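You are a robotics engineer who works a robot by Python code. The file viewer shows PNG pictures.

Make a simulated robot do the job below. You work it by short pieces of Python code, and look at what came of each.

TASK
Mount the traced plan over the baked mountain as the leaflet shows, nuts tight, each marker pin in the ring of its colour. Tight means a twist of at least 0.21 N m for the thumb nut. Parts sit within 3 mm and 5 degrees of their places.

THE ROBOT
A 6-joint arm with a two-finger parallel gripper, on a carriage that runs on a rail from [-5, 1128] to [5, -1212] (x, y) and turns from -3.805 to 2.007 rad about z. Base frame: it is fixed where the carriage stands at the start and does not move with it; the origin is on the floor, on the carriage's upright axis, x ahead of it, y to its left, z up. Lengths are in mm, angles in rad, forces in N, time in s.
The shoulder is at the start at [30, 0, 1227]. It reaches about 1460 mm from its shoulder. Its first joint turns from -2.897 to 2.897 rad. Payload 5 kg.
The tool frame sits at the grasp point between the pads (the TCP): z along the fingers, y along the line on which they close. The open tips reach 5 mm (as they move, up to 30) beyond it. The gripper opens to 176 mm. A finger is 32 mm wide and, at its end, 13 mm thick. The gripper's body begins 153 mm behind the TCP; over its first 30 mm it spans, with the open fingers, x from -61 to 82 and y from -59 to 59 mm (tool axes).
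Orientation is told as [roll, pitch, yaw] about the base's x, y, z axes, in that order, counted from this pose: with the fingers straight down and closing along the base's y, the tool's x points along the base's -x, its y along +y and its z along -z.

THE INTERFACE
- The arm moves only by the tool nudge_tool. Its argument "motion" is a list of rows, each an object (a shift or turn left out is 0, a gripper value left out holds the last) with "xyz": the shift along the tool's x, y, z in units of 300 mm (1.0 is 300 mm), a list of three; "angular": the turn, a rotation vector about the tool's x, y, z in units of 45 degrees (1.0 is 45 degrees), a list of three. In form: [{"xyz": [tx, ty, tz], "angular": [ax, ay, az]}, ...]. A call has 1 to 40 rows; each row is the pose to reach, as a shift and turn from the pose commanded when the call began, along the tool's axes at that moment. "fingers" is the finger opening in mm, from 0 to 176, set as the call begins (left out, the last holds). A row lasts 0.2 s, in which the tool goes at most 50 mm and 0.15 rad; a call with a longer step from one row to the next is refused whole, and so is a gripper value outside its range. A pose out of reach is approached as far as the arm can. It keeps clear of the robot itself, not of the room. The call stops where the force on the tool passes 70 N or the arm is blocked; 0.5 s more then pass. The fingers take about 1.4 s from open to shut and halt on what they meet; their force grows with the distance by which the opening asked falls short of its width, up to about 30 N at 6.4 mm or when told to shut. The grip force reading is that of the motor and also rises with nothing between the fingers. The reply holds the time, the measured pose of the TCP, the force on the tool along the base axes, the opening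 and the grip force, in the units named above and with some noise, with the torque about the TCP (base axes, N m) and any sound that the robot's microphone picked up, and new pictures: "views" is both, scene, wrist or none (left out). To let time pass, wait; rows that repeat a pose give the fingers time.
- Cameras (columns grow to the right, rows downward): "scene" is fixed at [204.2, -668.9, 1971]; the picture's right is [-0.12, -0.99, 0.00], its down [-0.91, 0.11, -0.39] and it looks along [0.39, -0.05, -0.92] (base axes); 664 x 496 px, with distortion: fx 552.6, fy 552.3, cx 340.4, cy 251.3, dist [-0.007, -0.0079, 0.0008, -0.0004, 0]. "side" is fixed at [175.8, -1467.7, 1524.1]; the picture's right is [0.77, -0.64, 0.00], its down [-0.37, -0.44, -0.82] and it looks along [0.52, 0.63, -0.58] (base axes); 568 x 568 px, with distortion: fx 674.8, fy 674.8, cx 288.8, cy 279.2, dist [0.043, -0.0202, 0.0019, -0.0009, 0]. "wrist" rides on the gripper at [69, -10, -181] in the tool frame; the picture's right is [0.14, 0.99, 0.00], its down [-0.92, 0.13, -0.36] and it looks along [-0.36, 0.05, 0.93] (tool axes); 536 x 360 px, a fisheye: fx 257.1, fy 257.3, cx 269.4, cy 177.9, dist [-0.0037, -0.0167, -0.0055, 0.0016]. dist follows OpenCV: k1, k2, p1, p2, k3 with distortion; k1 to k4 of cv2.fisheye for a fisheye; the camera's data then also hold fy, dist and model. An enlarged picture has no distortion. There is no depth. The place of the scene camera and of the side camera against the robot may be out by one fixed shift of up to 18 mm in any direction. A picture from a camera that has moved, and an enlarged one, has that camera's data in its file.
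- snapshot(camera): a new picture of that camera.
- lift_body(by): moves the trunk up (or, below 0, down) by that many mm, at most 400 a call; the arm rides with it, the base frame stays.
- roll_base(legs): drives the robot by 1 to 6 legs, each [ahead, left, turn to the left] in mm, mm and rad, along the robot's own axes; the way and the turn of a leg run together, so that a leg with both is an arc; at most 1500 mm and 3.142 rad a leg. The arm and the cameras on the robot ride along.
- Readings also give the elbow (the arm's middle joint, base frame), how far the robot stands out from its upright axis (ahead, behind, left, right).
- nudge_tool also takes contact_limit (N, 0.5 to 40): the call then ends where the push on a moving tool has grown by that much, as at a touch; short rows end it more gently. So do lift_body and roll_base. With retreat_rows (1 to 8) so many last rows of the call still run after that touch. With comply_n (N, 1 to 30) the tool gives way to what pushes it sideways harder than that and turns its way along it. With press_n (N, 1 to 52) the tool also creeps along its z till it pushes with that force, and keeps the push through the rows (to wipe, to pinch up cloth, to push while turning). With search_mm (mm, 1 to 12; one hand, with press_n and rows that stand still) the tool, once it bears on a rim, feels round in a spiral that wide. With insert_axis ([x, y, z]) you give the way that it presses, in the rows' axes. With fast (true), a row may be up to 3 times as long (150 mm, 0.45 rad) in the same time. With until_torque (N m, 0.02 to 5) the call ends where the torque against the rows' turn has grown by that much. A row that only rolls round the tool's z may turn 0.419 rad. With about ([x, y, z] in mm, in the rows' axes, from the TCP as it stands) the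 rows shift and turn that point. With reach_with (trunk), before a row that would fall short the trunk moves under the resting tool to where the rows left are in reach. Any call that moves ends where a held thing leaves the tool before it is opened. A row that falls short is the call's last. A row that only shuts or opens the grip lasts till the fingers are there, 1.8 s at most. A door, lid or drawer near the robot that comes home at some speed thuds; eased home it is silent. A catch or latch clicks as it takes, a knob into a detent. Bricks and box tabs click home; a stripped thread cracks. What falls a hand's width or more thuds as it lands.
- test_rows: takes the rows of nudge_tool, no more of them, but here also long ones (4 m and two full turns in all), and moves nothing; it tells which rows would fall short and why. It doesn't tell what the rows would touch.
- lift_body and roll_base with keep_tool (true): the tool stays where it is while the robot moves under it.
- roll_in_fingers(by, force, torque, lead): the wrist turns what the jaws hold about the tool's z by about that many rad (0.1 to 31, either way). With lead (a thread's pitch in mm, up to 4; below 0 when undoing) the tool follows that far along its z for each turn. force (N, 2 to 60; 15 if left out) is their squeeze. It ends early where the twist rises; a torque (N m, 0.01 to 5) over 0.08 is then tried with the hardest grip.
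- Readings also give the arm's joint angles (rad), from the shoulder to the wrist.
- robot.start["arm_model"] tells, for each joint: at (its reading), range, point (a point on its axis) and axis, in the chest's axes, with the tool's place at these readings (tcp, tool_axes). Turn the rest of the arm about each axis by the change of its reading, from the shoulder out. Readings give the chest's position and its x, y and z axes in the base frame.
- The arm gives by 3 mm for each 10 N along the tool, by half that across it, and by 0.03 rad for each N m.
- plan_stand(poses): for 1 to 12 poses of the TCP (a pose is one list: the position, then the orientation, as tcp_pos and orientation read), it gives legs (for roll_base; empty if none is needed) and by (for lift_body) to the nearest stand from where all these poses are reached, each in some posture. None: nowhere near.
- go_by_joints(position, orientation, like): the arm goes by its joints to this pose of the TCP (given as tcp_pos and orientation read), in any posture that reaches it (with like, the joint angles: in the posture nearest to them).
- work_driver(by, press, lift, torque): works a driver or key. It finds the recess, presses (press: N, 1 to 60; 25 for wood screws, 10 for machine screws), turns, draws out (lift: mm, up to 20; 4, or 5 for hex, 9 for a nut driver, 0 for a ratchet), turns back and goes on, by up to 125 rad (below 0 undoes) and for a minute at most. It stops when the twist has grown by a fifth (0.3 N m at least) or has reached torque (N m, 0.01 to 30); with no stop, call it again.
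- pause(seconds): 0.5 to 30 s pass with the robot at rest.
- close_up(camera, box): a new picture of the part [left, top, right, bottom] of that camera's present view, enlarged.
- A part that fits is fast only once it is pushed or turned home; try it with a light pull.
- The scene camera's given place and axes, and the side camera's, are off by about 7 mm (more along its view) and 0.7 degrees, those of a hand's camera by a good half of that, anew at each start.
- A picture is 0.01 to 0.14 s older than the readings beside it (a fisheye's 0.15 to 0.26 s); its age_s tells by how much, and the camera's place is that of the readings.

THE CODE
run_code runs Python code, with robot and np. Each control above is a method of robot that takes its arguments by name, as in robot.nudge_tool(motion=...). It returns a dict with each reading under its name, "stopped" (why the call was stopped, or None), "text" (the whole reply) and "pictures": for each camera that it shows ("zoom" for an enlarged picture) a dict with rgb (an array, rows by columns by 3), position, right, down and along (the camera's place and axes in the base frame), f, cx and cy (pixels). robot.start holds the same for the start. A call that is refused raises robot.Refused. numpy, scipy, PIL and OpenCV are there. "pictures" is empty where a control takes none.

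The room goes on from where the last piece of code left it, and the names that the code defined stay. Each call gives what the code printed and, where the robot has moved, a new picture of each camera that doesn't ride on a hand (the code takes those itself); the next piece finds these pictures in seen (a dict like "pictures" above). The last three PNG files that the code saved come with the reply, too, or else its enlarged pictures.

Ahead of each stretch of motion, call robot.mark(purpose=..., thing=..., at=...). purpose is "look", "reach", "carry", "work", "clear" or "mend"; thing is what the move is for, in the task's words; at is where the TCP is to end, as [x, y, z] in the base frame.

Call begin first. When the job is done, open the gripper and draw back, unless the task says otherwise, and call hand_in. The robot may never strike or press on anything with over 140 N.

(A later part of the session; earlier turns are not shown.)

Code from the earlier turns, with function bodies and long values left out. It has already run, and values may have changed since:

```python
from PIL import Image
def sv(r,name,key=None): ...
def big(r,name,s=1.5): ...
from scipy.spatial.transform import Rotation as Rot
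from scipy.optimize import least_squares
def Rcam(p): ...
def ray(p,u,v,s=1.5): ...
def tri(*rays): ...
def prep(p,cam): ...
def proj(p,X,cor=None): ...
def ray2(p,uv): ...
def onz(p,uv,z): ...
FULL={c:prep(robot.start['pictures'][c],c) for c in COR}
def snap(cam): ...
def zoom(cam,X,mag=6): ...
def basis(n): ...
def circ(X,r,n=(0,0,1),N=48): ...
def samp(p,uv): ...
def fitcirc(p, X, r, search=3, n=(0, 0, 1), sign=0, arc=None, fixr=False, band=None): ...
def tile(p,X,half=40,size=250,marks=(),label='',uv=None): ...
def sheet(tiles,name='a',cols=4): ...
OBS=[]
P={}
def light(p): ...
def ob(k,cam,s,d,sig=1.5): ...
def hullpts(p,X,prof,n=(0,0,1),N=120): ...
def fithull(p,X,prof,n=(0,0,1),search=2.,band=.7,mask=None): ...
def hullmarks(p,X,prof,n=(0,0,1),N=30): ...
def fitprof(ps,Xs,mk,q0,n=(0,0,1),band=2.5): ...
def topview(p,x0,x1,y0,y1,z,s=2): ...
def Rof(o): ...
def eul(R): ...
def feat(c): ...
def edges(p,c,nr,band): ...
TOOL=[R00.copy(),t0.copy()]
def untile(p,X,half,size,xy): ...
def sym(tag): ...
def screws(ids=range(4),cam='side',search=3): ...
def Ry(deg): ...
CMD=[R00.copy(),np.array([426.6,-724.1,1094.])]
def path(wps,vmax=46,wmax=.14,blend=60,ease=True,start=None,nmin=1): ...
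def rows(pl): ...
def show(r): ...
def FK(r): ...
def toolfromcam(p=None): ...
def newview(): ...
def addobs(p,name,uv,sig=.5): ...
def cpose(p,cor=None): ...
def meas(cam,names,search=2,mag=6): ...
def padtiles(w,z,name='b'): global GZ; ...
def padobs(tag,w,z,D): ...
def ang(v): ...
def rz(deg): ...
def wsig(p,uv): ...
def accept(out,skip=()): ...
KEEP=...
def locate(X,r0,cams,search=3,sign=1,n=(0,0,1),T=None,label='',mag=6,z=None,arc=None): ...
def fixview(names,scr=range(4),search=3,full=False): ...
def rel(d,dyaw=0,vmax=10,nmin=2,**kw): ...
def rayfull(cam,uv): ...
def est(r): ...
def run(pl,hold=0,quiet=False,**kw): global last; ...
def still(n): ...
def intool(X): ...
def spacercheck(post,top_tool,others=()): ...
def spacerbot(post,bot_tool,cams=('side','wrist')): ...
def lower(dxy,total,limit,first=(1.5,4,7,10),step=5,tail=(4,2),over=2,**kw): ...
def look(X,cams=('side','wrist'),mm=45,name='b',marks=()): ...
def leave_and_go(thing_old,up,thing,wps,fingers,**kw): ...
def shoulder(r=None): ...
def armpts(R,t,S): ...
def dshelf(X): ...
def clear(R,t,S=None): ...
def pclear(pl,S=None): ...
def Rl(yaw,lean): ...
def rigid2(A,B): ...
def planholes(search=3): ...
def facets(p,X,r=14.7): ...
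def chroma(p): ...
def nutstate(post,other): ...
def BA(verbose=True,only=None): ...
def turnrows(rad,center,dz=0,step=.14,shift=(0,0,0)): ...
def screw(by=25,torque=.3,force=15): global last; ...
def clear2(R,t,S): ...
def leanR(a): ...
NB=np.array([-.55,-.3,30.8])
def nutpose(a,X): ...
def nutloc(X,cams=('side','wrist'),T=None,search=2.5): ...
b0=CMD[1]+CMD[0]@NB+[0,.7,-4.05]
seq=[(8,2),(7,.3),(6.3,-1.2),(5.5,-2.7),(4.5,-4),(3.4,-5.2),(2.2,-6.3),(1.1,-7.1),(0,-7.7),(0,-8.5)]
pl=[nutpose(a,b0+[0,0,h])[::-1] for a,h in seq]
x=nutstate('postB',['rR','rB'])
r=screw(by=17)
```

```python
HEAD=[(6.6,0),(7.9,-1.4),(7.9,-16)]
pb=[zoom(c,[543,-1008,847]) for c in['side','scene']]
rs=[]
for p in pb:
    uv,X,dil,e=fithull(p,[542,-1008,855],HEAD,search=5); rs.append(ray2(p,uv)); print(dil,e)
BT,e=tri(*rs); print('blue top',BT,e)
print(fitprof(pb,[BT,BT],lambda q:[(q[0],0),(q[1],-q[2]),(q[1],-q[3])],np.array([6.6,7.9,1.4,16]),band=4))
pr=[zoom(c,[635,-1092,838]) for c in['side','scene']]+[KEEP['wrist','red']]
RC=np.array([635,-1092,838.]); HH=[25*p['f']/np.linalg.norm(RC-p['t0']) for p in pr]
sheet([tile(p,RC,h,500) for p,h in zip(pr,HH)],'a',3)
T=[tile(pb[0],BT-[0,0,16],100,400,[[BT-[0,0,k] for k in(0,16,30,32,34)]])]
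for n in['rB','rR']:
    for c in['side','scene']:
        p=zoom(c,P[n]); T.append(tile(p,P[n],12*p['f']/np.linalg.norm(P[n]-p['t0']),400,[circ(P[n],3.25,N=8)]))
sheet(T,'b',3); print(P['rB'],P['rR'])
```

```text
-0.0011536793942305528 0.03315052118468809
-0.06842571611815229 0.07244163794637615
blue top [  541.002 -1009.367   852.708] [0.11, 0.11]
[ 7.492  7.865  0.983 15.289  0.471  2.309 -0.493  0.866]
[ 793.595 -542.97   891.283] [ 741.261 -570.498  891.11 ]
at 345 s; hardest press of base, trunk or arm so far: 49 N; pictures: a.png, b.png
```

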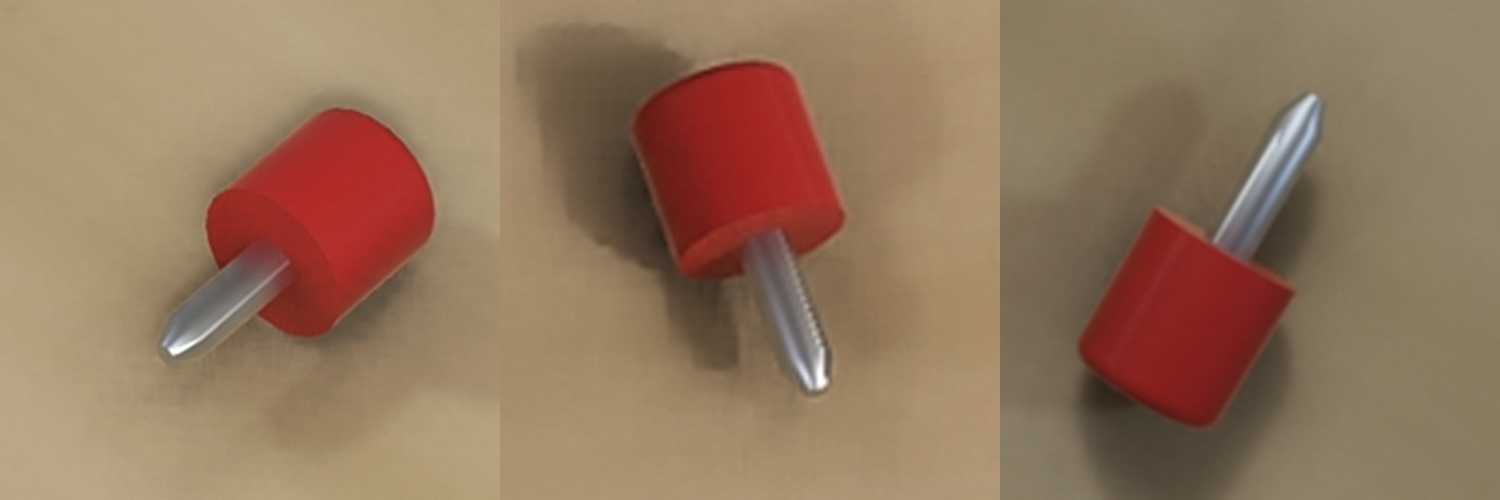

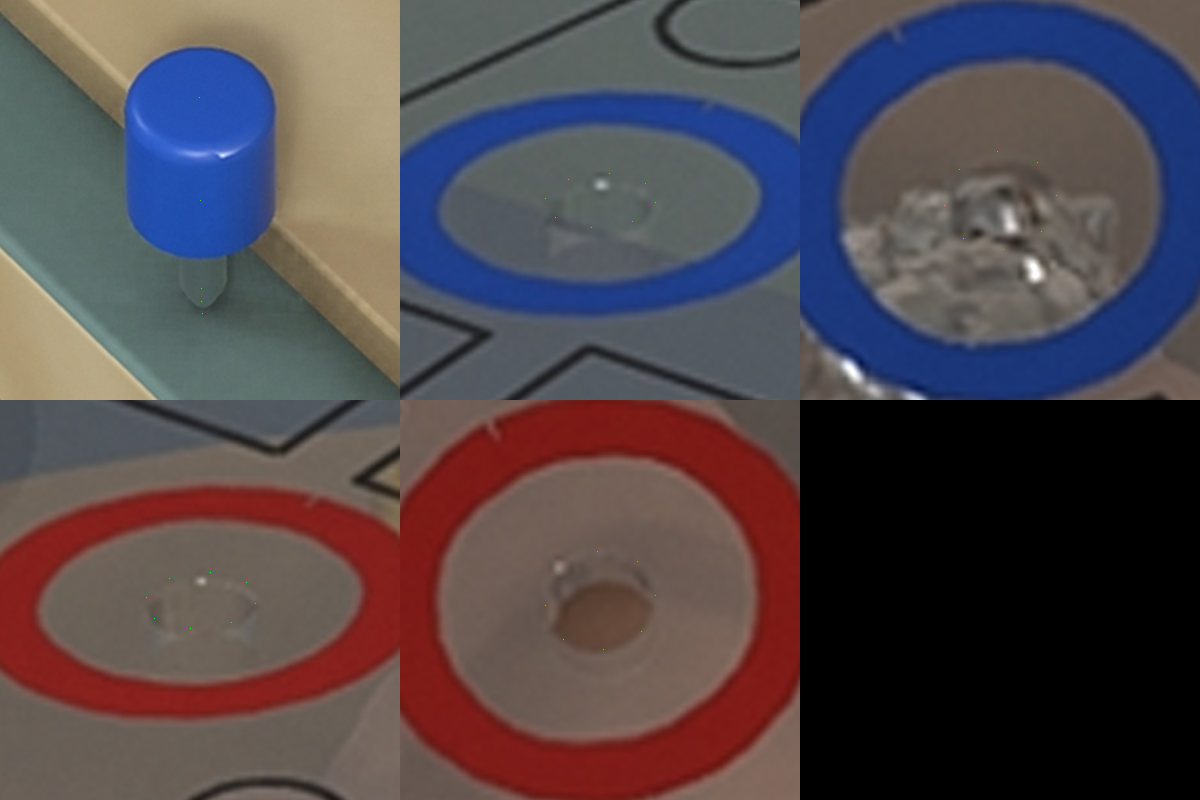

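```python
def tri_t(xy): return tri(*[ray2(p,untile(p,RC,h,500,u)) for p,h,u in zip(pr,HH,xy)])
rt,e1=tri_t([(168,350),(316,388),(314,97)]); rb,e2=tri_t([(272,262),(262,242),(226,250)]); print(rt,e1,rb,e2,rt-rb,ang(rt-rb))
R5=Rl(25,10); c=CMD[1].copy(); tx=CMD[0][:,0]
pl=path([(c-37*tx+[0,0,2],None),([790,-640,c[2]+4],None),([745,-640,957],Ry(-110)),([560,-635,957],R5)],blend=12,vmax=30,wmax=.145)
print(len(pl),min(clear2(R,t,shoulder())['axis'] for R,t in pl))
robot.mark(purpose='clear',thing='thumb nut',at=[560,-635,957])
run(pl,fingers=40)
gB=BT-[0,0,11]-30*R5[:,2]
robot.mark(purpose='reach',thing='blue marker pin',at=[float(v) for v in gB])
r=robot.roll_base(legs=[[-5.5,-380,0]]); last=r; print(r['text'])
newview(); T=fixview(['h1','h2'],search=4); sheet(T,'a',6); CMD[:]=[Rof(r['orientation']),(TOOL[1]+est(r)+[0,0,1])/2]
Image.fromarray(FULL['wrist']['rgb']).resize((1072,720),Image.LANCZOS).save('b.png'); print(gB)
```

```text
[  620.539 -1095.308   837.585] [0.12, 0.14, 0.17] [  636.252 -1093.739   836.874] [0.06, 0.12, 0.07] [-15.713  -1.569   0.711] -174.2987856250256
24 65.4
t 350.2 stop None tcp [561.5, -635.4, 957.4] ori [0.003, -0.17, 0.435] F [-0.6, 0.2, -0.5] M [0.06, 0.0, -0.01] w 40.2 0.1
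   cmd [ 560. -635.  957.] [-0.    -0.175  0.436] err [0.87  0.366 0.227] j [1.009, 0.709, 0.0, 1.431, 0.201, 0.991, -1.534] {}
clock: 352.8
tcp_pos: [563.7, -1003.5, 956.9]
orientation: [0.005, -0.168, 0.434]
contact_force: [-0.4, -0.2, 0.4]
moment: [0.03, -0.03, -0.02]
grip_width: 40.2
gripper_force: 0.1
joint angles: [1.009, 0.709, 0.0, 1.431, 0.199, 0.993, -1.532]
elbow: [285.0, -680.4, 1503.0]
trunk travel left (down, up): [-4.0, 346.0]
robot x, y, heading: [4.0, -297.8, 0.021]
stands out: [585.0, 247.0, 1656.0, 1148.0]
chest position: [1.9, -297.3, 1036.1]
chest axes: [[0.9998, 0.0191, 0.0], [-0.0191, 0.9998, 0.0], [0.0, 0.0, 1.0]]
hardest press of base, trunk or arm so far: 49 N
view 43 [  563.755 -1004.442   956.905] [ 0.007 -0.168  0.435] FK [  562.82  -1004.979   955.932] [ 0.007 -0.167  0.433]
wrist h1 [-2.54 -2.4   0.  ] r 2.99 e 0.213
wrist h2 [-1.2   0.58  0.  ] r 3.26 e 0.048
T_s0 [-0.54  -0.266  1.882] 2.14 0.055
T_s1 [-0.474 -0.235  1.817] 2.13 0.044
T_s2 [-0.278 -0.143  1.78 ] 2.14 0.055
T_s3 [-0.232 -0.122  1.757] 2.14 0.051
tool [  563.954 -1004.42    957.717] [ 0.006 -0.168  0.434] vc [ 0.2  0.   0.8 -1.4  0.1 -0.5]
[  536.28  -1011.569   871.252]
at 353 s; hardest press of base, trunk or arm so far: 49 N; pictures: scene, side, a.png, b.png
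```

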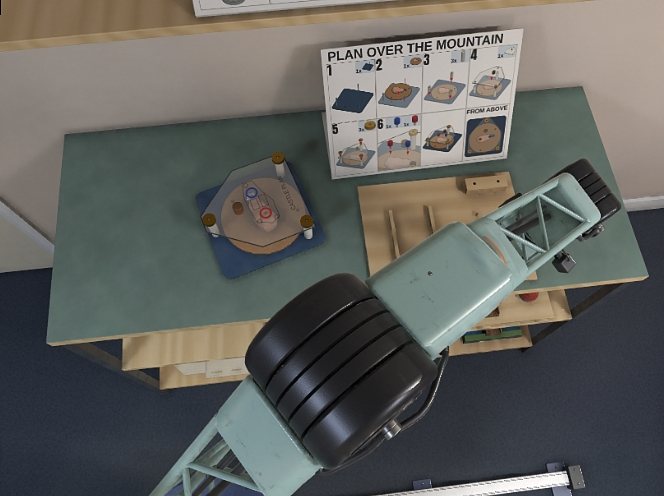

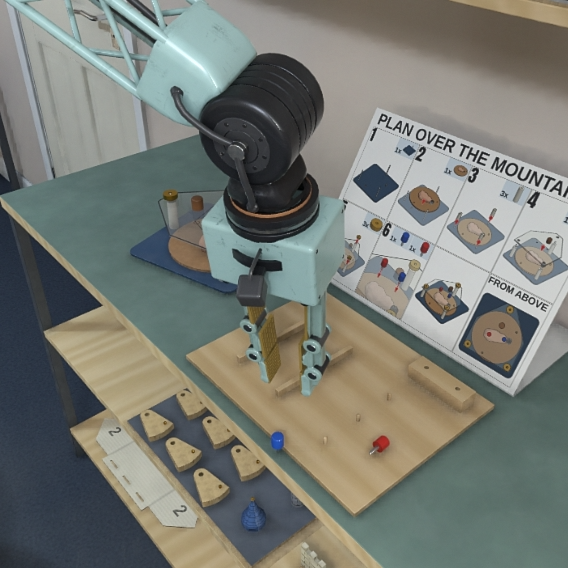

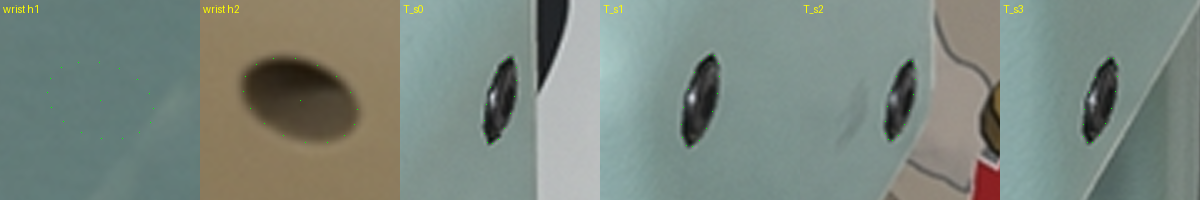

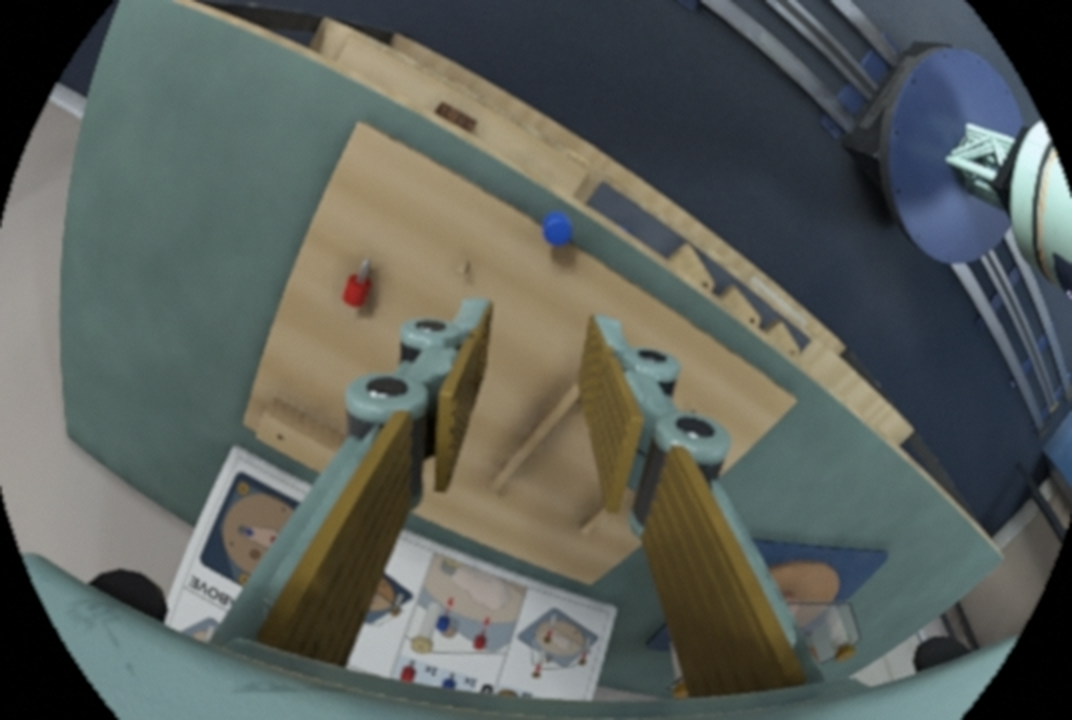

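```python
HEAD=[(6.8,0),(7.9,-1.2),(7.9,-15.7)]
def headloc(X,n=(0,0,1),cams=('side','wrist'),search=3,T=None):
    rs=[]
    for c in cams:
        p=zoom(c,X); uv,Y,dil,e=fithull(p,X,HEAD,n=n,search=search); rs.append(ray2(p,uv)); print('  ',c,Y,round(dil,2),round(e,3),intool(Y))
        if T is not None: T.append(tile(p,Y-8*np.array(n),30*p['f']/np.linalg.norm(Y-p['t0']),400,[hullmarks(p,Y,HEAD,n)]))
    if len(rs)==1: return Y
    Y,e=tri(*rs); print('head top',Y,e,intool(Y)); return Y
y=headloc(BT)
r=run(path([(gB+[0,0,30],R5),(gB+[0,0,-.5],None)],blend=15,vmax=25),hold=1,fingers=34)
newview(); T=fixview(['h2'],search=4); T=[]; y=headloc(BT,T=T); sheet(T,'a'); print(intool(BT))
```

```text
side [  540.973 -1009.62    852.516] 0.01 0.036 [40.28   4.367 99.904]
   wrist [  540.797 -1009.144   852.698] -0.06 0.029 [40.21   4.873 99.735]
head top [  541.167 -1009.083   851.858] [0.18, 0.18] [ 39.994   4.768 100.623]
t 354.6 stop None tcp [535.2, -1010.9, 870.4] ori [0.004, -0.178, 0.434] F [0.5, -0.1, -0.5] M [0.03, -0.01, 0.0] w 34.0 0.1
   cmd [  536.28  -1011.569   870.752] [ 0.    -0.175  0.436] err [-0.95   0.06  -0.555] j [1.042, 0.768, 0.0, 1.52, 0.234, 0.852, -1.614] {}
view 44 [  536.129 -1011.172   870.56 ] [ 0.004 -0.176  0.436] FK [  535.461 -1012.118   869.995] [ 0.004 -0.176  0.436]
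wrist h2 [-3.96  0.64  0.  ] r 3.24 e 0.054
T_s0 [ 1.963  0.924 -1.749] 2.14 0.059
T_s1 [ 1.855  0.875 -2.046] 2.13 0.061
T_s2 [ 2.319  1.092 -2.287] 2.16 0.062
T_s3 [ 1.915  0.903 -2.148] 2.14 0.069
tool [  536.7   -1011.795   870.879] [ 0.004 -0.179  0.436] vc [ 0.6 -0.6  0.3  0.6 -2.   0.4]
   side [  540.835 -1009.543   852.493] -0.04 0.076 [-1.359  0.22  18.929]
   wrist [  540.295 -1009.779   852.214] -0.09 0.052 [-0.731  0.234 19.099]
head top [  540.17  -1010.028   853.089] [0.29, 0.29] [-0.671  0.065 18.199]
[-1.62   0.31  18.758]
at 355 s; hardest press of base, trunk or arm so far: 49 N; pictures: scene, side, a.png
```

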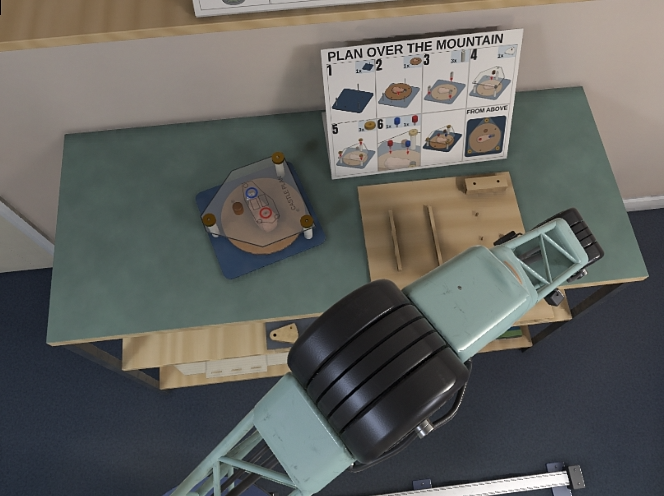

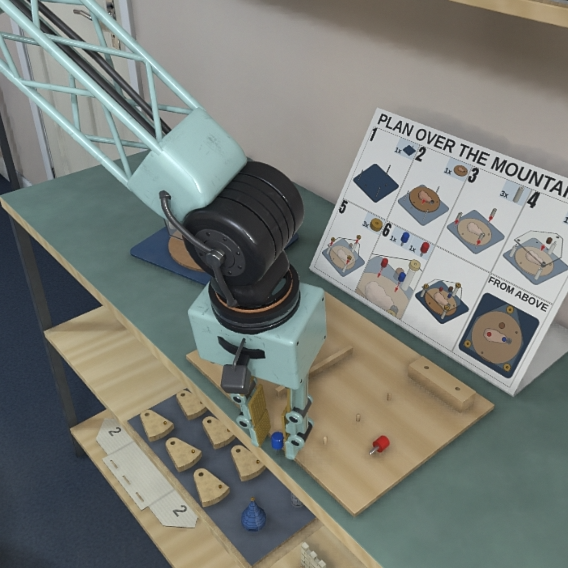

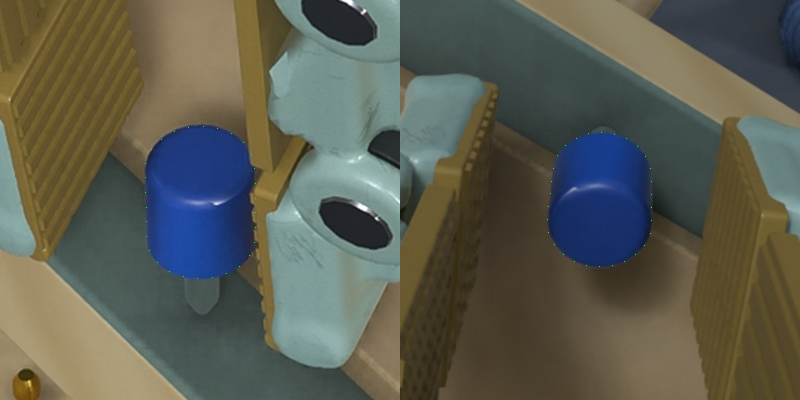

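```python
HT=np.array([-.8,0,18.6]); PA=R5.T@np.array([0,0,-1.])
run(still(1),fingers=0)
A=P['rB']+[0,0,38]-R5@HT
robot.mark(purpose='carry',thing='blue marker pin',at=[float(A[0]),float(A[1]),float(A[2]-22)])
pl=path([(CMD[1]+[0,0,95],None),(A+[0,0,24],None),(A,None)],blend=35); print(pclear(pl),min(clear2(R,t,shoulder())['axis'] for R,t in pl)); assert pclear(pl)>30
r=run(pl,hold=1)
newview(); T=fixview(['rR','rB'],search=3); sheet(T,'b',6)
tip0=TOOL[1]+TOOL[0]@(HT+32*PA); print(tip0-P['rB'])
def tiptiles(tip0,hole,cams=('side','scene','wrist'),mm=22):
    global TZ
    TZ=[(p,tip0.copy(),mm*p['f']/np.linalg.norm(tip0-p['t0'])) for p in[zoom(c,tip0) for c in cams]]
    sheet([tile(p,X,h,500,[tip0,hole]) for p,X,h in TZ],'a',3)
tiptiles(tip0,P['rB'])
y=headloc(TOOL[1]+TOOL[0]@HT,cams=('side','scene','wrist')); print(y-P['rB'])
```

```text
t 355.3 stop None tcp [535.1, -1010.9, 870.6] ori [0.004, -0.178, 0.434] F [-0.4, -0.7, 0.4] M [0.0, -0.03, -0.01] w 15.5 29.4
   cmd [  536.28  -1011.569   870.752] [ 0.    -0.175  0.436] err [-1.041  0.101 -0.442] j [1.042, 0.768, 0.0, 1.52, 0.234, 0.852, -1.613] {}
44.7 102.4
t 359.1 stop None tcp [789.8, -543.5, 949.8] ori [0.004, -0.18, 0.434] F [0.0, 0.8, -0.4] M [0.02, -0.02, -0.02] w 15.5 29.8
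   cmd [ 789.98  -544.656  947.429] [ 0.    -0.175  0.436] err [-1.128 -0.054  1.693] j [0.391, 0.557, 0.0, 1.766, 0.202, 0.709, -0.955] {}
view 45 [ 789.611 -545.448  948.78 ] [ 0.005 -0.18   0.435] FK [ 787.904 -545.921  948.444] [ 0.005 -0.177  0.436]
wrist rR [-1.69 -1.24  0.  ] r 13.21 e 0.046
wrist rB [-2.8  -1.84  0.  ] r 13.13 e 0.084
T_s0 [-0.863 -0.407  1.123] 2.07 0.067
T_s1 [-0.78  -0.369  1.143] 2.08 0.045
T_s2 [-0.89  -0.421  1.188] 2.05 0.039
T_s3 [-0.781 -0.37   1.257] 2.09 0.039
tool [ 790.919 -544.261  949.256] [ 0.002 -0.183  0.435] vc [ 1.3  1.2  0.5 -0.3 -4.3 -0.8]
[1.376 0.704 8.318]
   side [ 794.701 -542.947  930.348] 0.13 0.146 [-0.469 -0.447 19.316]
   scene [ 794.293 -542.815  930.84 ] -0.18 0.179 [-0.249 -0.154 18.776]
   wrist [ 795.386 -542.339  931.523] -0.22 0.179 [-1.545 -0.182 18.321]
head top [ 795.326 -542.334  930.073] [0.24, 0.62, 0.8] [-1.23  -0.156 19.738]
[ 1.788  0.642 39.276]
at 359 s; hardest press of base, trunk or arm so far: 49 N; pictures: scene, side, b.png, a.png
```

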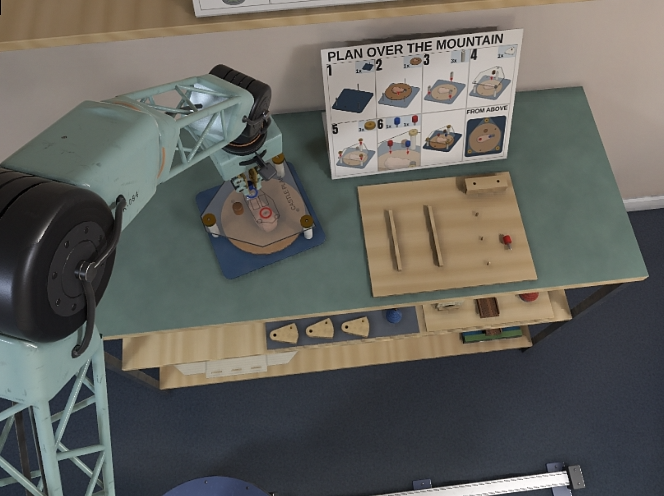

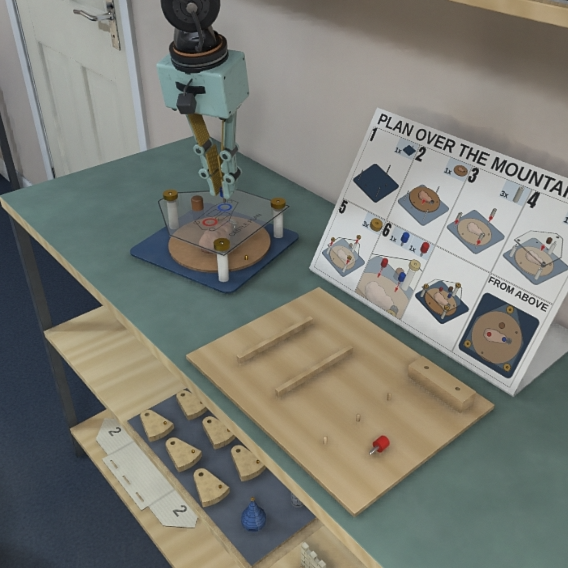

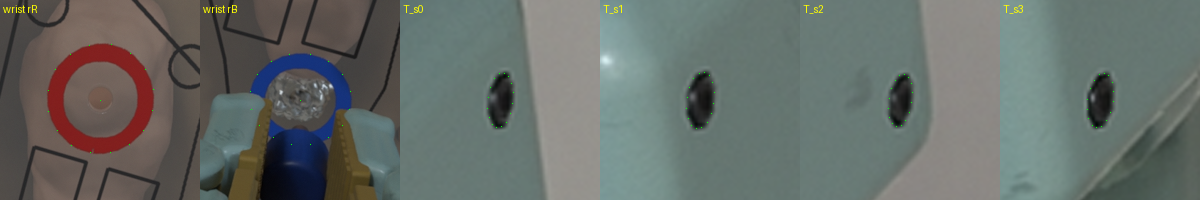

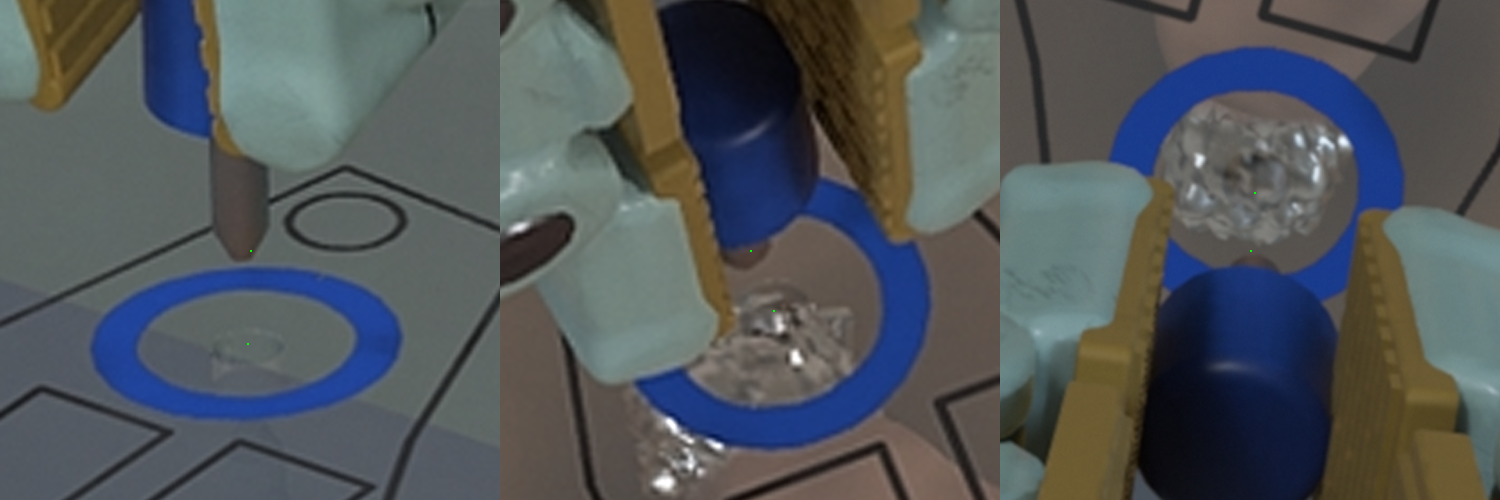

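```python
OBS[:]=[o for o in OBS if not(o[0]['view'] in(45,44) and o[0]['cam']=='wrist')]; BA(False)
def tipfrom(xy): 
    x,e=tri(*[ray2(p,untile(p,X,h,500,u)) for (p,X,h),u in zip(TZ,xy) if u is not None]); print('tip',x,e); return x
hole=tri(*[ray2(o[0],o[2]) for o in OBS if o[1]=='rB' and o[0]['cam']!='wrist'])[0]; print(hole,P['rB'],locate(P['rB'],13.5,['side','scene'],search=1))
tp=tipfrom([(241,256),(245,256),None]); print(tp-hole)
```

```text
tool [ 789.484 -545.099  949.373] [ 0.004 -0.179  0.435] vc [-0.1  0.3  0.6 -1.  -0.1 -0.1]
    side [ 793.4  -543.18  891.19] r 13.50 e 0.047
    scene [ 793.56 -543.06  891.19] r 13.50 e 0.048
 [ 793.55 -543.04  891.1 ] [0.05, 0.05]
[ 793.561 -543.052  891.141] [ 793.619 -542.985  891.186] [ 793.549 -543.04   891.102]
tip [ 794.505 -541.711  898.546] [0.18, 0.18]
[0.943 1.341 7.405]
at 359 s; hardest press of base, trunk or arm so far: 49 N; pictures: 762_zoom.png, 763_zoom.png
```

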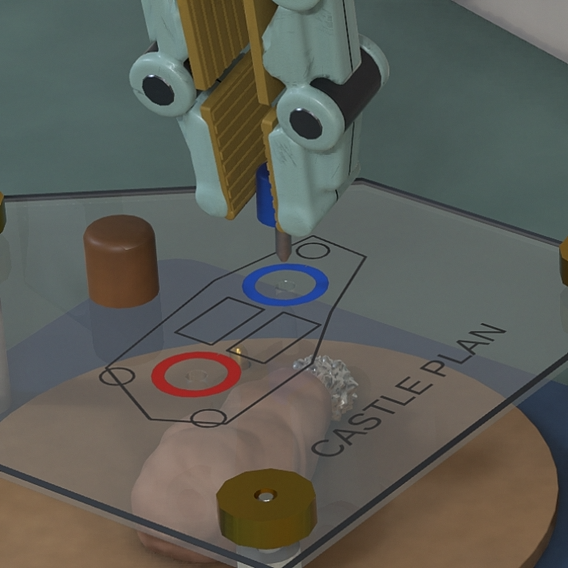

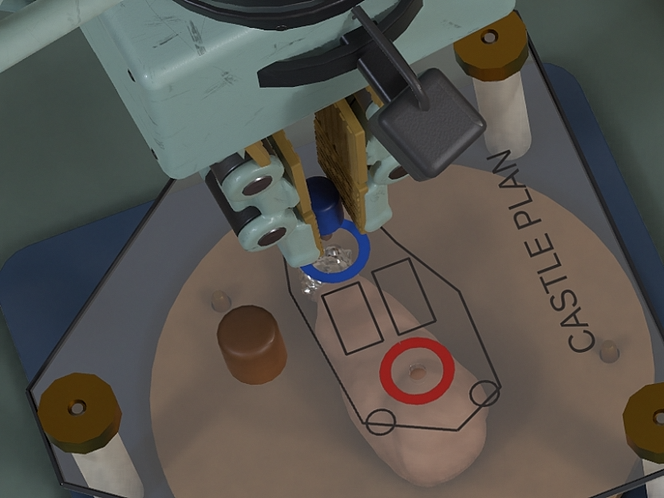

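```python
r=lower([-.6,-.9],23.4,6,first=(2.5,5,7.5,10,12.5),step=4,over=2)
look(P['rB']+[0,0,3],('side','scene'),mm=32,marks=[P['rB'],P['rB']-[0,0,16],circ(P['rB'],7.9)])
```

```text
stopped in row 10: the force on the tool changed by as much as was asked; the commanded pose now lies on the row's line, as far along as the tool got
t 361.7 stop stopped in row 10: the force on the tool changed by as much as was asked; the commanded pose now lies on the row's line, as far along as the tool got tcp [788.7, -545.4, 923.9] ori [0.004, -0.178, 0.434] F [-0.5, 0.0, 0.7] M [0.04, 0.01, 0.0] w 15.5 29.7
   cmd [ 789.38  -545.556  924.102] [ 0.    -0.175  0.436] err [-0.904 -0.397  0.   ] j [0.391, 0.581, 0.0, 1.782, 0.209, 0.67, -0.963] {}
at 362 s; hardest press of base, trunk or arm so far: 49 N; pictures: scene, side, b.png
```

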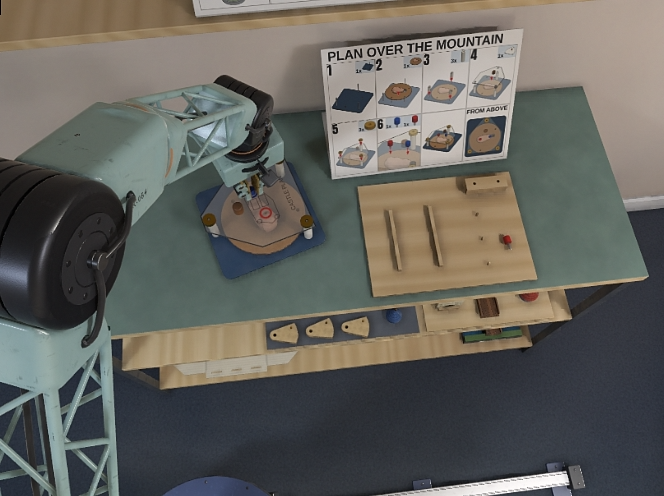

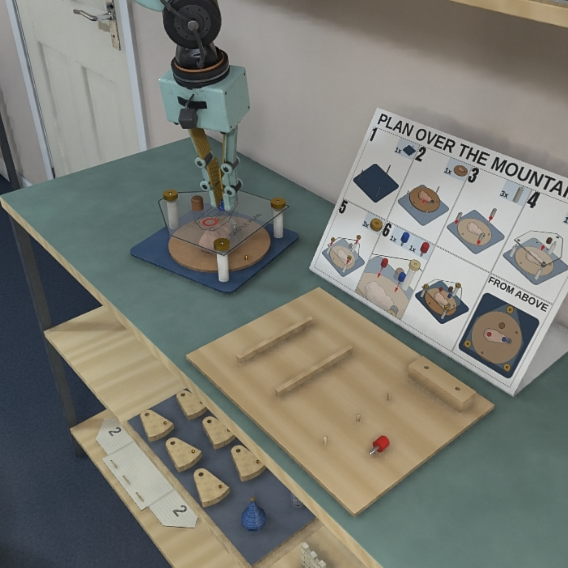

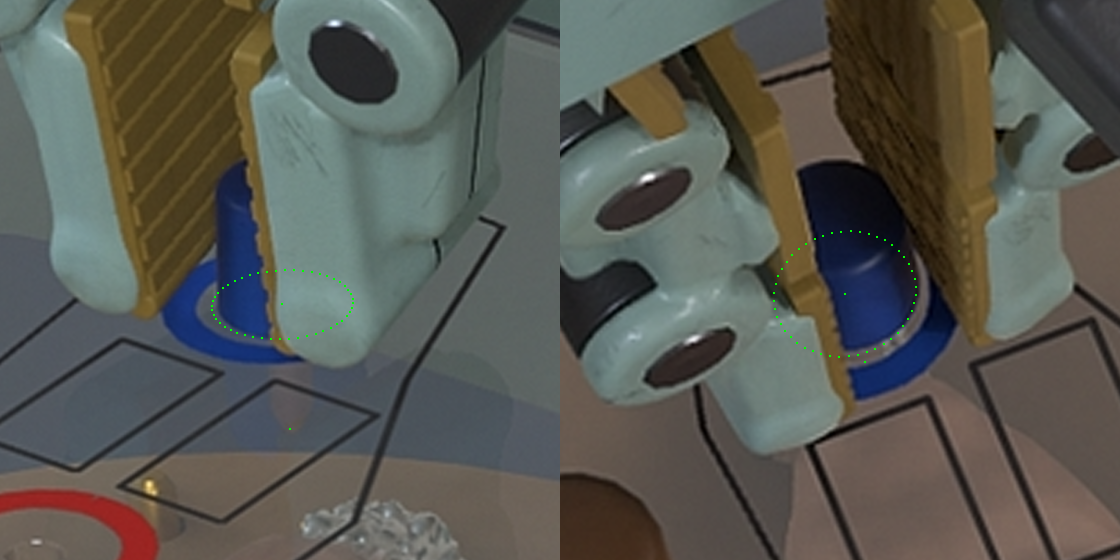

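```python
Z180=rz(180); aR=(rt-rb); aR[2]=0; aR/=np.linalg.norm(aR); yawR=ang(-aR); rbz=np.array([rb[0],rb[1],837.2])
Rp=Rl(yawR,-4)@Z180; Ri=Rl(10,86)@Z180
# underside of the head in the tool frame: 3.5 mm beyond the pad's edge, low pad corner 1.3 mm over the board
zb=30-(7.9-1.3-35.5*np.sin(np.radians(4)))/np.cos(np.radians(4)); HB=np.array([-19.5,0,zb]); print(HB)
gR=rbz-Rp@HB; print(gR,[(gR+Rp@[sx*16,0,30])[2] for sx in(-1,1)])
PA=Rp.T@aR; print(Ri@PA); gI=P['rR']-Ri@HB; print(gI)
pl=path([(CMD[1]+[-8,-3,40],None),([700,-800,965],Ry(-75)),(gR+[0,0,75],Rp),(gR+[0,0,20],None)],blend=25,wmax=.145)
pl2=path([(gR+[0,0,70],None),(gI+[0,0,65],Ri),(gI,None)],start=[Rp,gR],blend=30)
print(len(pl),len(pl2),pclear(pl),pclear(pl2))
print(robot.test_rows(motion=rows(pl[1::2]+[(Rp,gR)]+pl2))['text'])
```

```text
[-19.5     0.     25.866]
[  657.403 -1091.627   861.643] [np.float64(832.8322071598121), np.float64(830.6000000000001)]
[-0.  0. -1.]
[ 717.214 -574.741  912.266]
29 17 51.4 115.8
would fall short: row 13, 14, 15, 16, 17, 18, 19, 20, 21, 22, 23, 24, 25, 26, 27, 28, 29, 30, 31, 32 (row 13: joint 6 at its end (1 is at the shoulder); short by 11.0 mm and 1.222 rad; another posture of the arm reaches the last pose; with reach_with the robot looks for a place from which the rows are in reach)
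at 362 s; hardest press of base, trunk or arm so far: 49 N; pictures: scene, side
```

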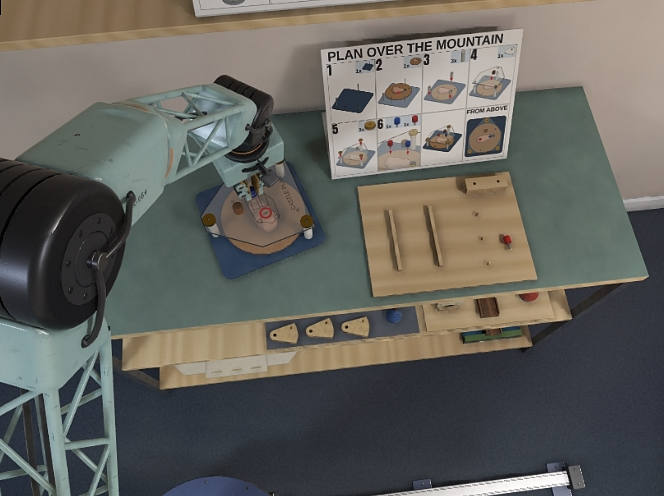

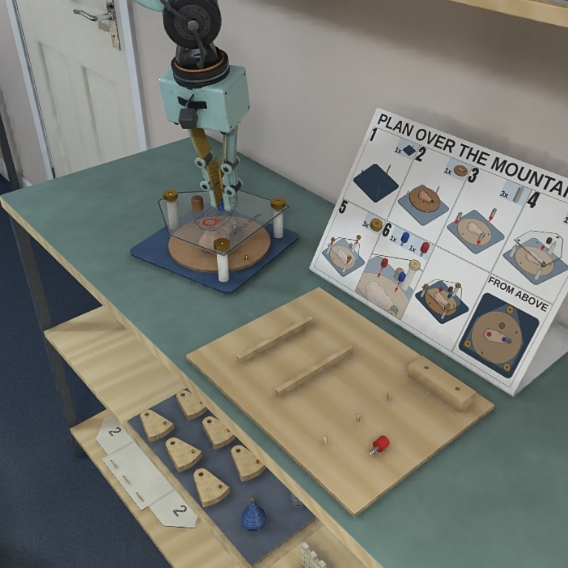

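```python
def rows(pl):
    R,t=CMD; out=[]; prev=np.zeros(3)
    for Q,p in pl:
        v=Rot.from_matrix(R.T@Q).as_rotvec(); a=np.linalg.norm(v)
        if a>1:
            w=v*(a-2*np.pi)/a
            if np.linalg.norm(w-prev)<np.linalg.norm(v-prev): v=w
        prev=v; out.append(dict(xyz=(R.T@(p-t)/300).tolist(),angular=(v/(np.pi/4)).tolist()))
    return out
print(robot.test_rows(motion=rows(pl[1::2]+[(Rp,gR)]+pl2))['text'])
rw=rows(pl); print(max(np.linalg.norm(np.array(a['angular'])-b['angular'])*np.pi/4 for a,b in zip(rw,rw[1:])))
def IK(R,t,q0):
    def f(q):
        Rr,tt=FK({**last,'joint angles':np.insert(q,2,0)}); return np.r_[(tt-t)/300,Rot.from_matrix(Rr.T@R).as_rotvec()]
    return least_squares(f,q0).x
q=np.delete(last['joint angles'],2)
for i,(R,t) in enumerate(pl+pl2):
    q=IK(R,t,q)
    if i%3==0 or i>=len(pl): print(i,q.round(2),'tip',(t+R@(HB+16*PA)).round(),'body low',min((t+R@[x,y,z])[2] for x in(-61,84) for y in(-59,59) for z in(-153,-260)).round())
```

```text
every row is in reach
0.14313035149898568
0 [ 0.39  0.57  1.78  0.2   0.68 -0.96] tip [ 823. -530.  916.] body low 1072.0
3 [ 0.44  0.54  1.76  0.15  0.74 -0.67] tip [ 807. -583.  943.] body low 1102.0
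6 [ 0.5   0.55  1.72  0.09  0.77 -0.27] tip [ 785. -660.  941.] body low 1105.0
9 [0.57 0.58 1.66 0.04 0.84 0.13] tip [ 757. -735.  940.] body low 1110.0
12 [0.63 0.62 1.58 0.01 0.92 0.5 ] tip [ 724. -805.  938.] body low 1116.0
15 [ 0.7   0.67  1.48 -0.01  0.99  0.87] tip [ 695. -876.  934.] body low 1113.0
18 [ 0.76  0.74  1.37 -0.03  1.04  1.25] tip [ 669. -945.  928.] body low 1104.0
21 [ 0.82  0.82  1.22 -0.05  1.13  1.62] tip [  646. -1008.   922.] body low 1095.0
24 [ 0.88  0.91  1.02 -0.06  1.24  1.99] tip [  627. -1067.   915.] body low 1087.0
27 [ 0.9   1.    0.95 -0.06  1.24  2.18] tip [  620. -1095.   866.] body low 1037.0
29 [ 0.9   1.01  0.96 -0.06  1.21  2.18] tip [  620. -1095.   849.] body low 1020.0
30 [ 0.9   0.99  0.94 -0.06  1.26  2.18] tip [  620. -1095.   879.] body low 1050.0
31 [ 0.9   0.93  1.   -0.02  1.22  2.16] tip [  624. -1078.   905.] body low 1083.0
32 [0.91 0.83 1.21 0.11 1.05 2.09] tip [  632. -1034.   906.] body low 1082.0
33 [0.92 0.75 1.39 0.28 0.89 1.97] tip [ 642. -990.  906.] body low 1074.0
34 [0.93 0.69 1.55 0.49 0.77 1.78] tip [ 652. -945.  907.] body low 1063.0
35 [0.93 0.64 1.7  0.76 0.68 1.53] tip [ 662. -900.  908.] body low 1051.0
36 [0.93 0.6  1.84 1.08 0.65 1.23] tip [ 673. -854.  910.] body low 1036.0
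37 [0.93 0.58 1.97 1.39 0.68 0.91] tip [ 684. -809.  912.] body low 1020.0
38 [0.92 0.58 2.09 1.66 0.78 0.63] tip [ 695. -764.  916.] body low 1003.0
39 [0.91 0.59 2.19 1.87 0.91 0.41] tip [ 706. -719.  920.] body low 986.0
40 [0.88 0.62 2.29 2.02 1.08 0.23] tip [ 717. -674.  925.] body low 967.0
41 [0.84 0.67 2.37 2.13 1.28 0.09] tip [ 728. -628.  931.] body low 949.0
42 [ 0.79  0.75  2.43  2.2   1.49 -0.03] tip [ 738. -586.  935.] body low 929.0
43 [ 0.77  0.83  2.45  2.22  1.58 -0.11] tip [ 741. -570.  910.] body low 897.0
44 [ 0.77  0.88  2.44  2.22  1.61 -0.14] tip [ 741. -570.  884.] body low 871.0
45 [ 0.77  0.9   2.43  2.22  1.62 -0.15] tip [ 741. -570.  875.] body low 862.0
at 362 s; hardest press of base, trunk or arm so far: 49 N; pictures: scene, side
```

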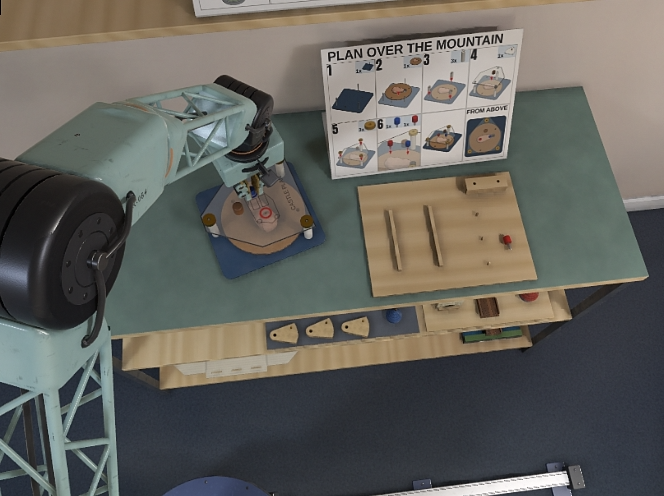

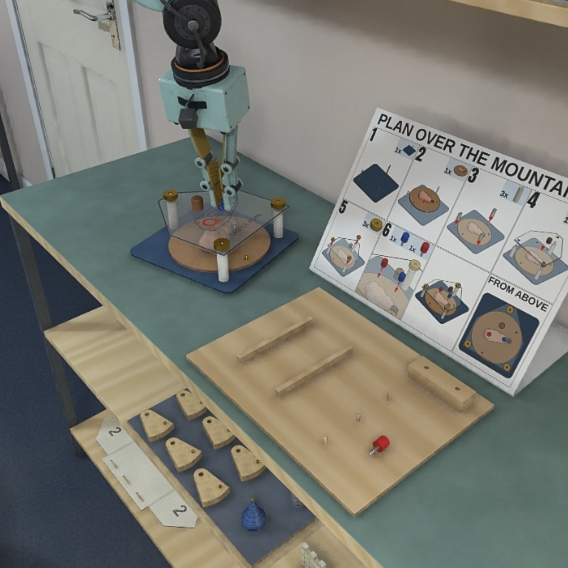

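```python
robot.mark(purpose='clear',thing='blue marker pin',at=[float(v) for v in CMD[1]])
run(still(1),fingers=32)
robot.mark(purpose='reach',thing='red marker pin',at=[float(v) for v in gR])
r=run(pl,hold=2)
newview(); Image.fromarray(FULL['wrist']['rgb']).resize((1072,720),Image.LANCZOS).save('b.png')
T=[]; RT0=rbz-15.7*aR; y=headloc(RT0,n=-aR,cams=('side','wrist'),T=T); print(RT0,intool(RT0))
mk=[[TOOL[1]+TOOL[0]@np.array([sx*16,sy*16.6,29.7]) for sx in(-1,1) for sy in(-1,1)],rt,rb]
look(rbz+[8,0,10],mm=42,marks=mk,name='a')
print('blue',headloc(P['rB']+[0,0,16],cams=('side','scene'))-P['rB'])
```

```text
t 362.2 stop None tcp [790.3, -545.4, 926.0] ori [0.004, -0.176, 0.434] F [0.2, 0.4, -0.5] M [0.0, 0.01, 0.0] w 32.4 0.2
   cmd [ 789.38  -545.556  924.102] [ 0.    -0.175  0.436] err [ 0.63  -0.734  1.01 ] j [0.391, 0.583, 0.0, 1.778, 0.208, 0.672, -0.963] {}
t 368.5 stop None tcp [657.0, -1091.9, 883.4] ori [-0.003, -0.071, -3.042] F [0.7, -0.6, 0.4] M [0.0, 0.03, 0.0] w 32.4 0.1
   cmd [  657.403 -1091.627   881.643] [ 0.    -0.07  -3.042] err [-1.128 -1.158  1.337] j [0.906, 1.005, 0.0, 0.946, -0.061, 1.234, 2.178] {}
view 46 [  657.722 -1094.368   883.006] [-0.003 -0.072 -3.041] FK [  655.55 -1093.67   882.56] [-0.004 -0.072 -3.044]
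   side [  651.551 -1092.375   836.864] -0.03 0.072 [-2.602 -2.467 46.458]
   wrist [  653.591 -1093.071   836.563] -0.06 0.037 [-0.627 -1.568 46.614]
head top [  652.756 -1092.444   835.61 ] [0.82, 0.82] [-1.323 -2.273 47.622]
[  651.874 -1092.179   837.2  ] [-2.287 -2.63  46.098]
   side [ 794.06  -543.728  906.5  ] 0.1 0.098 [ 189.007 -534.186  -35.597]
   scene [ 793.775 -543.476  907.217] -0.09 0.043 [ 188.697 -534.467  -36.292]
head top [ 794.31  -543.362  906.263] [0.01, 0.01] [ 189.308 -534.523  -35.38 ]
blue [ 0.691 -0.377 15.077]
at 369 s; hardest press of base, trunk or arm so far: 49 N; pictures: scene, side, b.png, a.png
```

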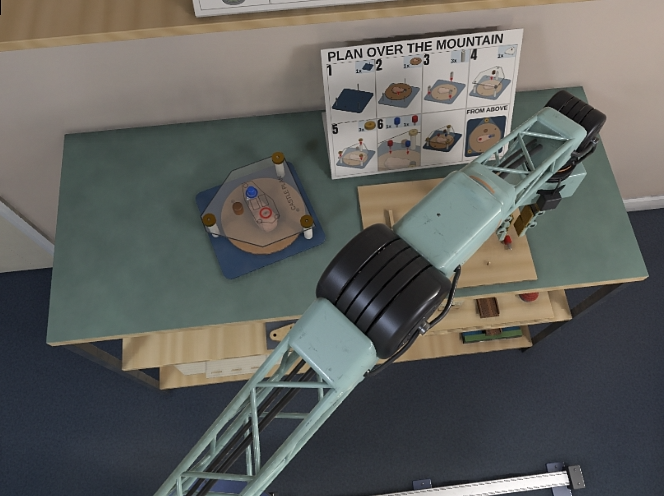

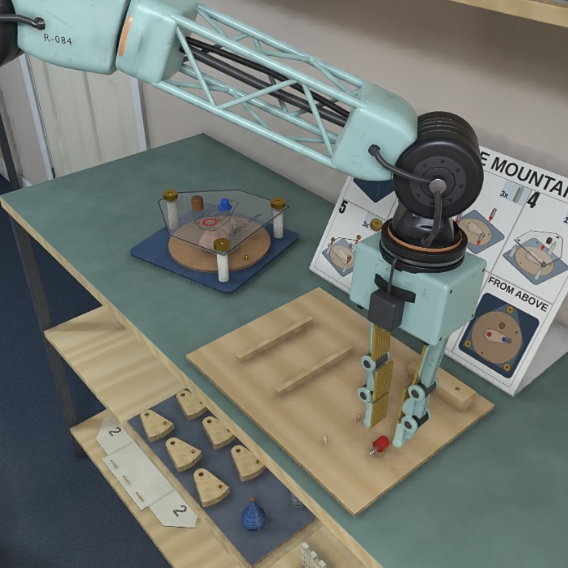

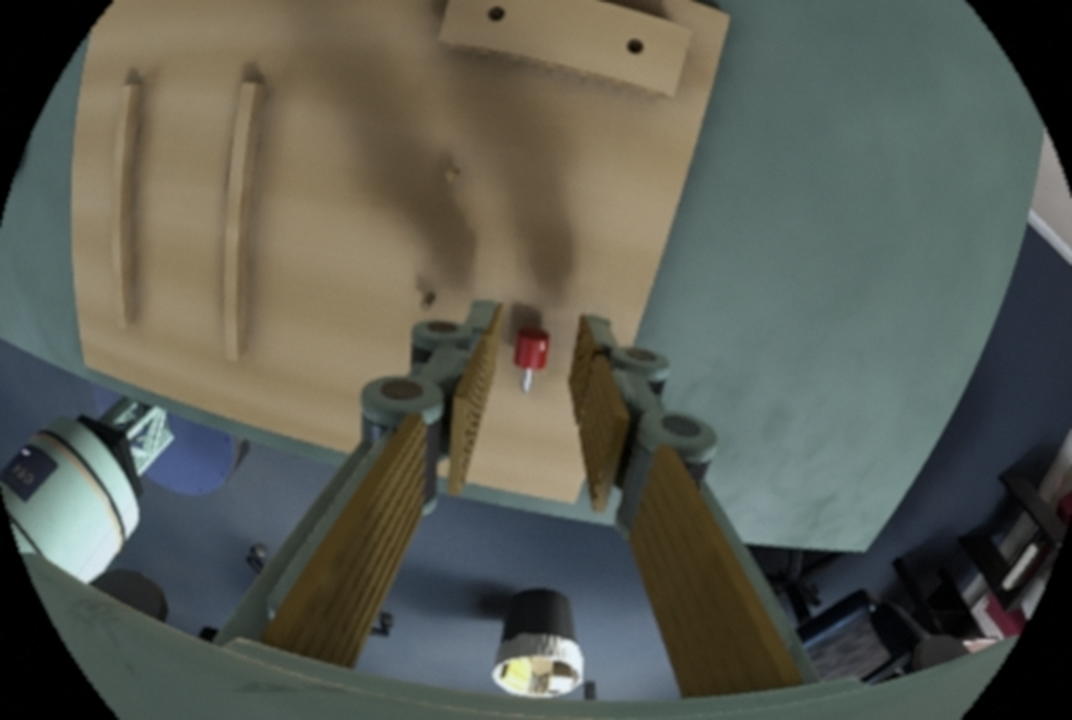

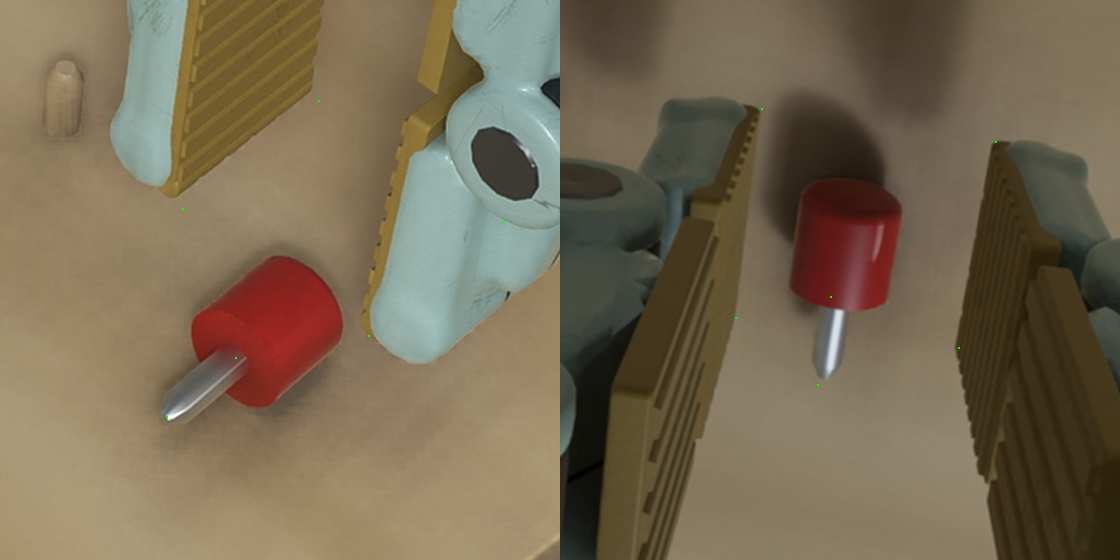

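```python
T=fixview(['h1','h2'],scr=[],search=4); y=headloc(RT0,n=-aR,cams=('side','wrist'))
want=HB-15.4*PA; d=y-(TOOL[1]+TOOL[0]@want); d[2]=RT0[2]-(TOOL[1]+TOOL[0]@want)[2]; print(d)
assert np.linalg.norm(d-[0,0,-20])<5
r=lower(d[:2]*.8,-d[2],3,first=(5,),over=0)
newview(); T=fixview(['h1','h2'],scr=[],search=4); y=headloc(RT0,n=-aR,cams=('wrist',)); print(want)
mk=[[TOOL[1]+TOOL[0]@np.array([sx*16,sy*16.6,29.7]) for sx in(-1,1) for sy in(-1,1)],rt,rb]
look(rbz+[8,0,5],mm=42,marks=mk,name='a')
```

```text
wrist h1 [ 2.27 -0.52  0.  ] r 3.32 e 0.014
wrist h2 [ 2.37 -0.73  0.  ] r 3.33 e 0.024
tool [  656.159 -1093.959   882.743] [-0.003 -0.073 -3.04 ] vc [-1.6  0.4 -0.3  0.1  0.6  0.5]
   side [  651.685 -1092.577   836.846] -0.03 0.073 [-0.967 -1.681 46.095]
   wrist [  652.274 -1092.538   837.062] -0.11 0.034 [-0.394 -1.661 45.835]
head top [  651.979 -1092.485   836.491] [0.11, 0.11] [-0.64  -1.742 46.426]
[  1.725   1.996 -21.117]
t 370.2 stop None tcp [659.1, -1091.1, 861.3] ori [-0.003, -0.071, -3.042] F [0.1, 0.0, 0.3] M [0.02, 0.02, 0.01] w 32.4 0.0
   cmd [  658.783 -1090.03    860.526] [ 0.    -0.07  -3.042] err [ 0.008 -0.77   0.399] j [0.902, 1.018, 0.0, 0.965, -0.061, 1.203, 2.182] {}
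view 47 [  659.586 -1091.476   862.644] [-0.002 -0.072 -3.04 ] FK [  658.483 -1090.501   860.55 ] [-0.005 -0.072 -3.042]
wrist h1 [1.65 0.14 0.  ] r 3.30 e 0.015
wrist h2 [1.6  0.06 0.  ] r 3.33 e 0.034
tool [  658.53  -1091.528   862.467] [-0.002 -0.073 -3.04 ] vc [-1.1 -0.1 -0.2 -0.1  0.3  0.2]
   wrist [  652.798 -1092.156   836.773] -0.15 0.041 [-3.884  0.095 26.045]
[-4.138  0.    24.792]
at 370 s; hardest press of base, trunk or arm so far: 49 N; pictures: scene, side, a.png
```

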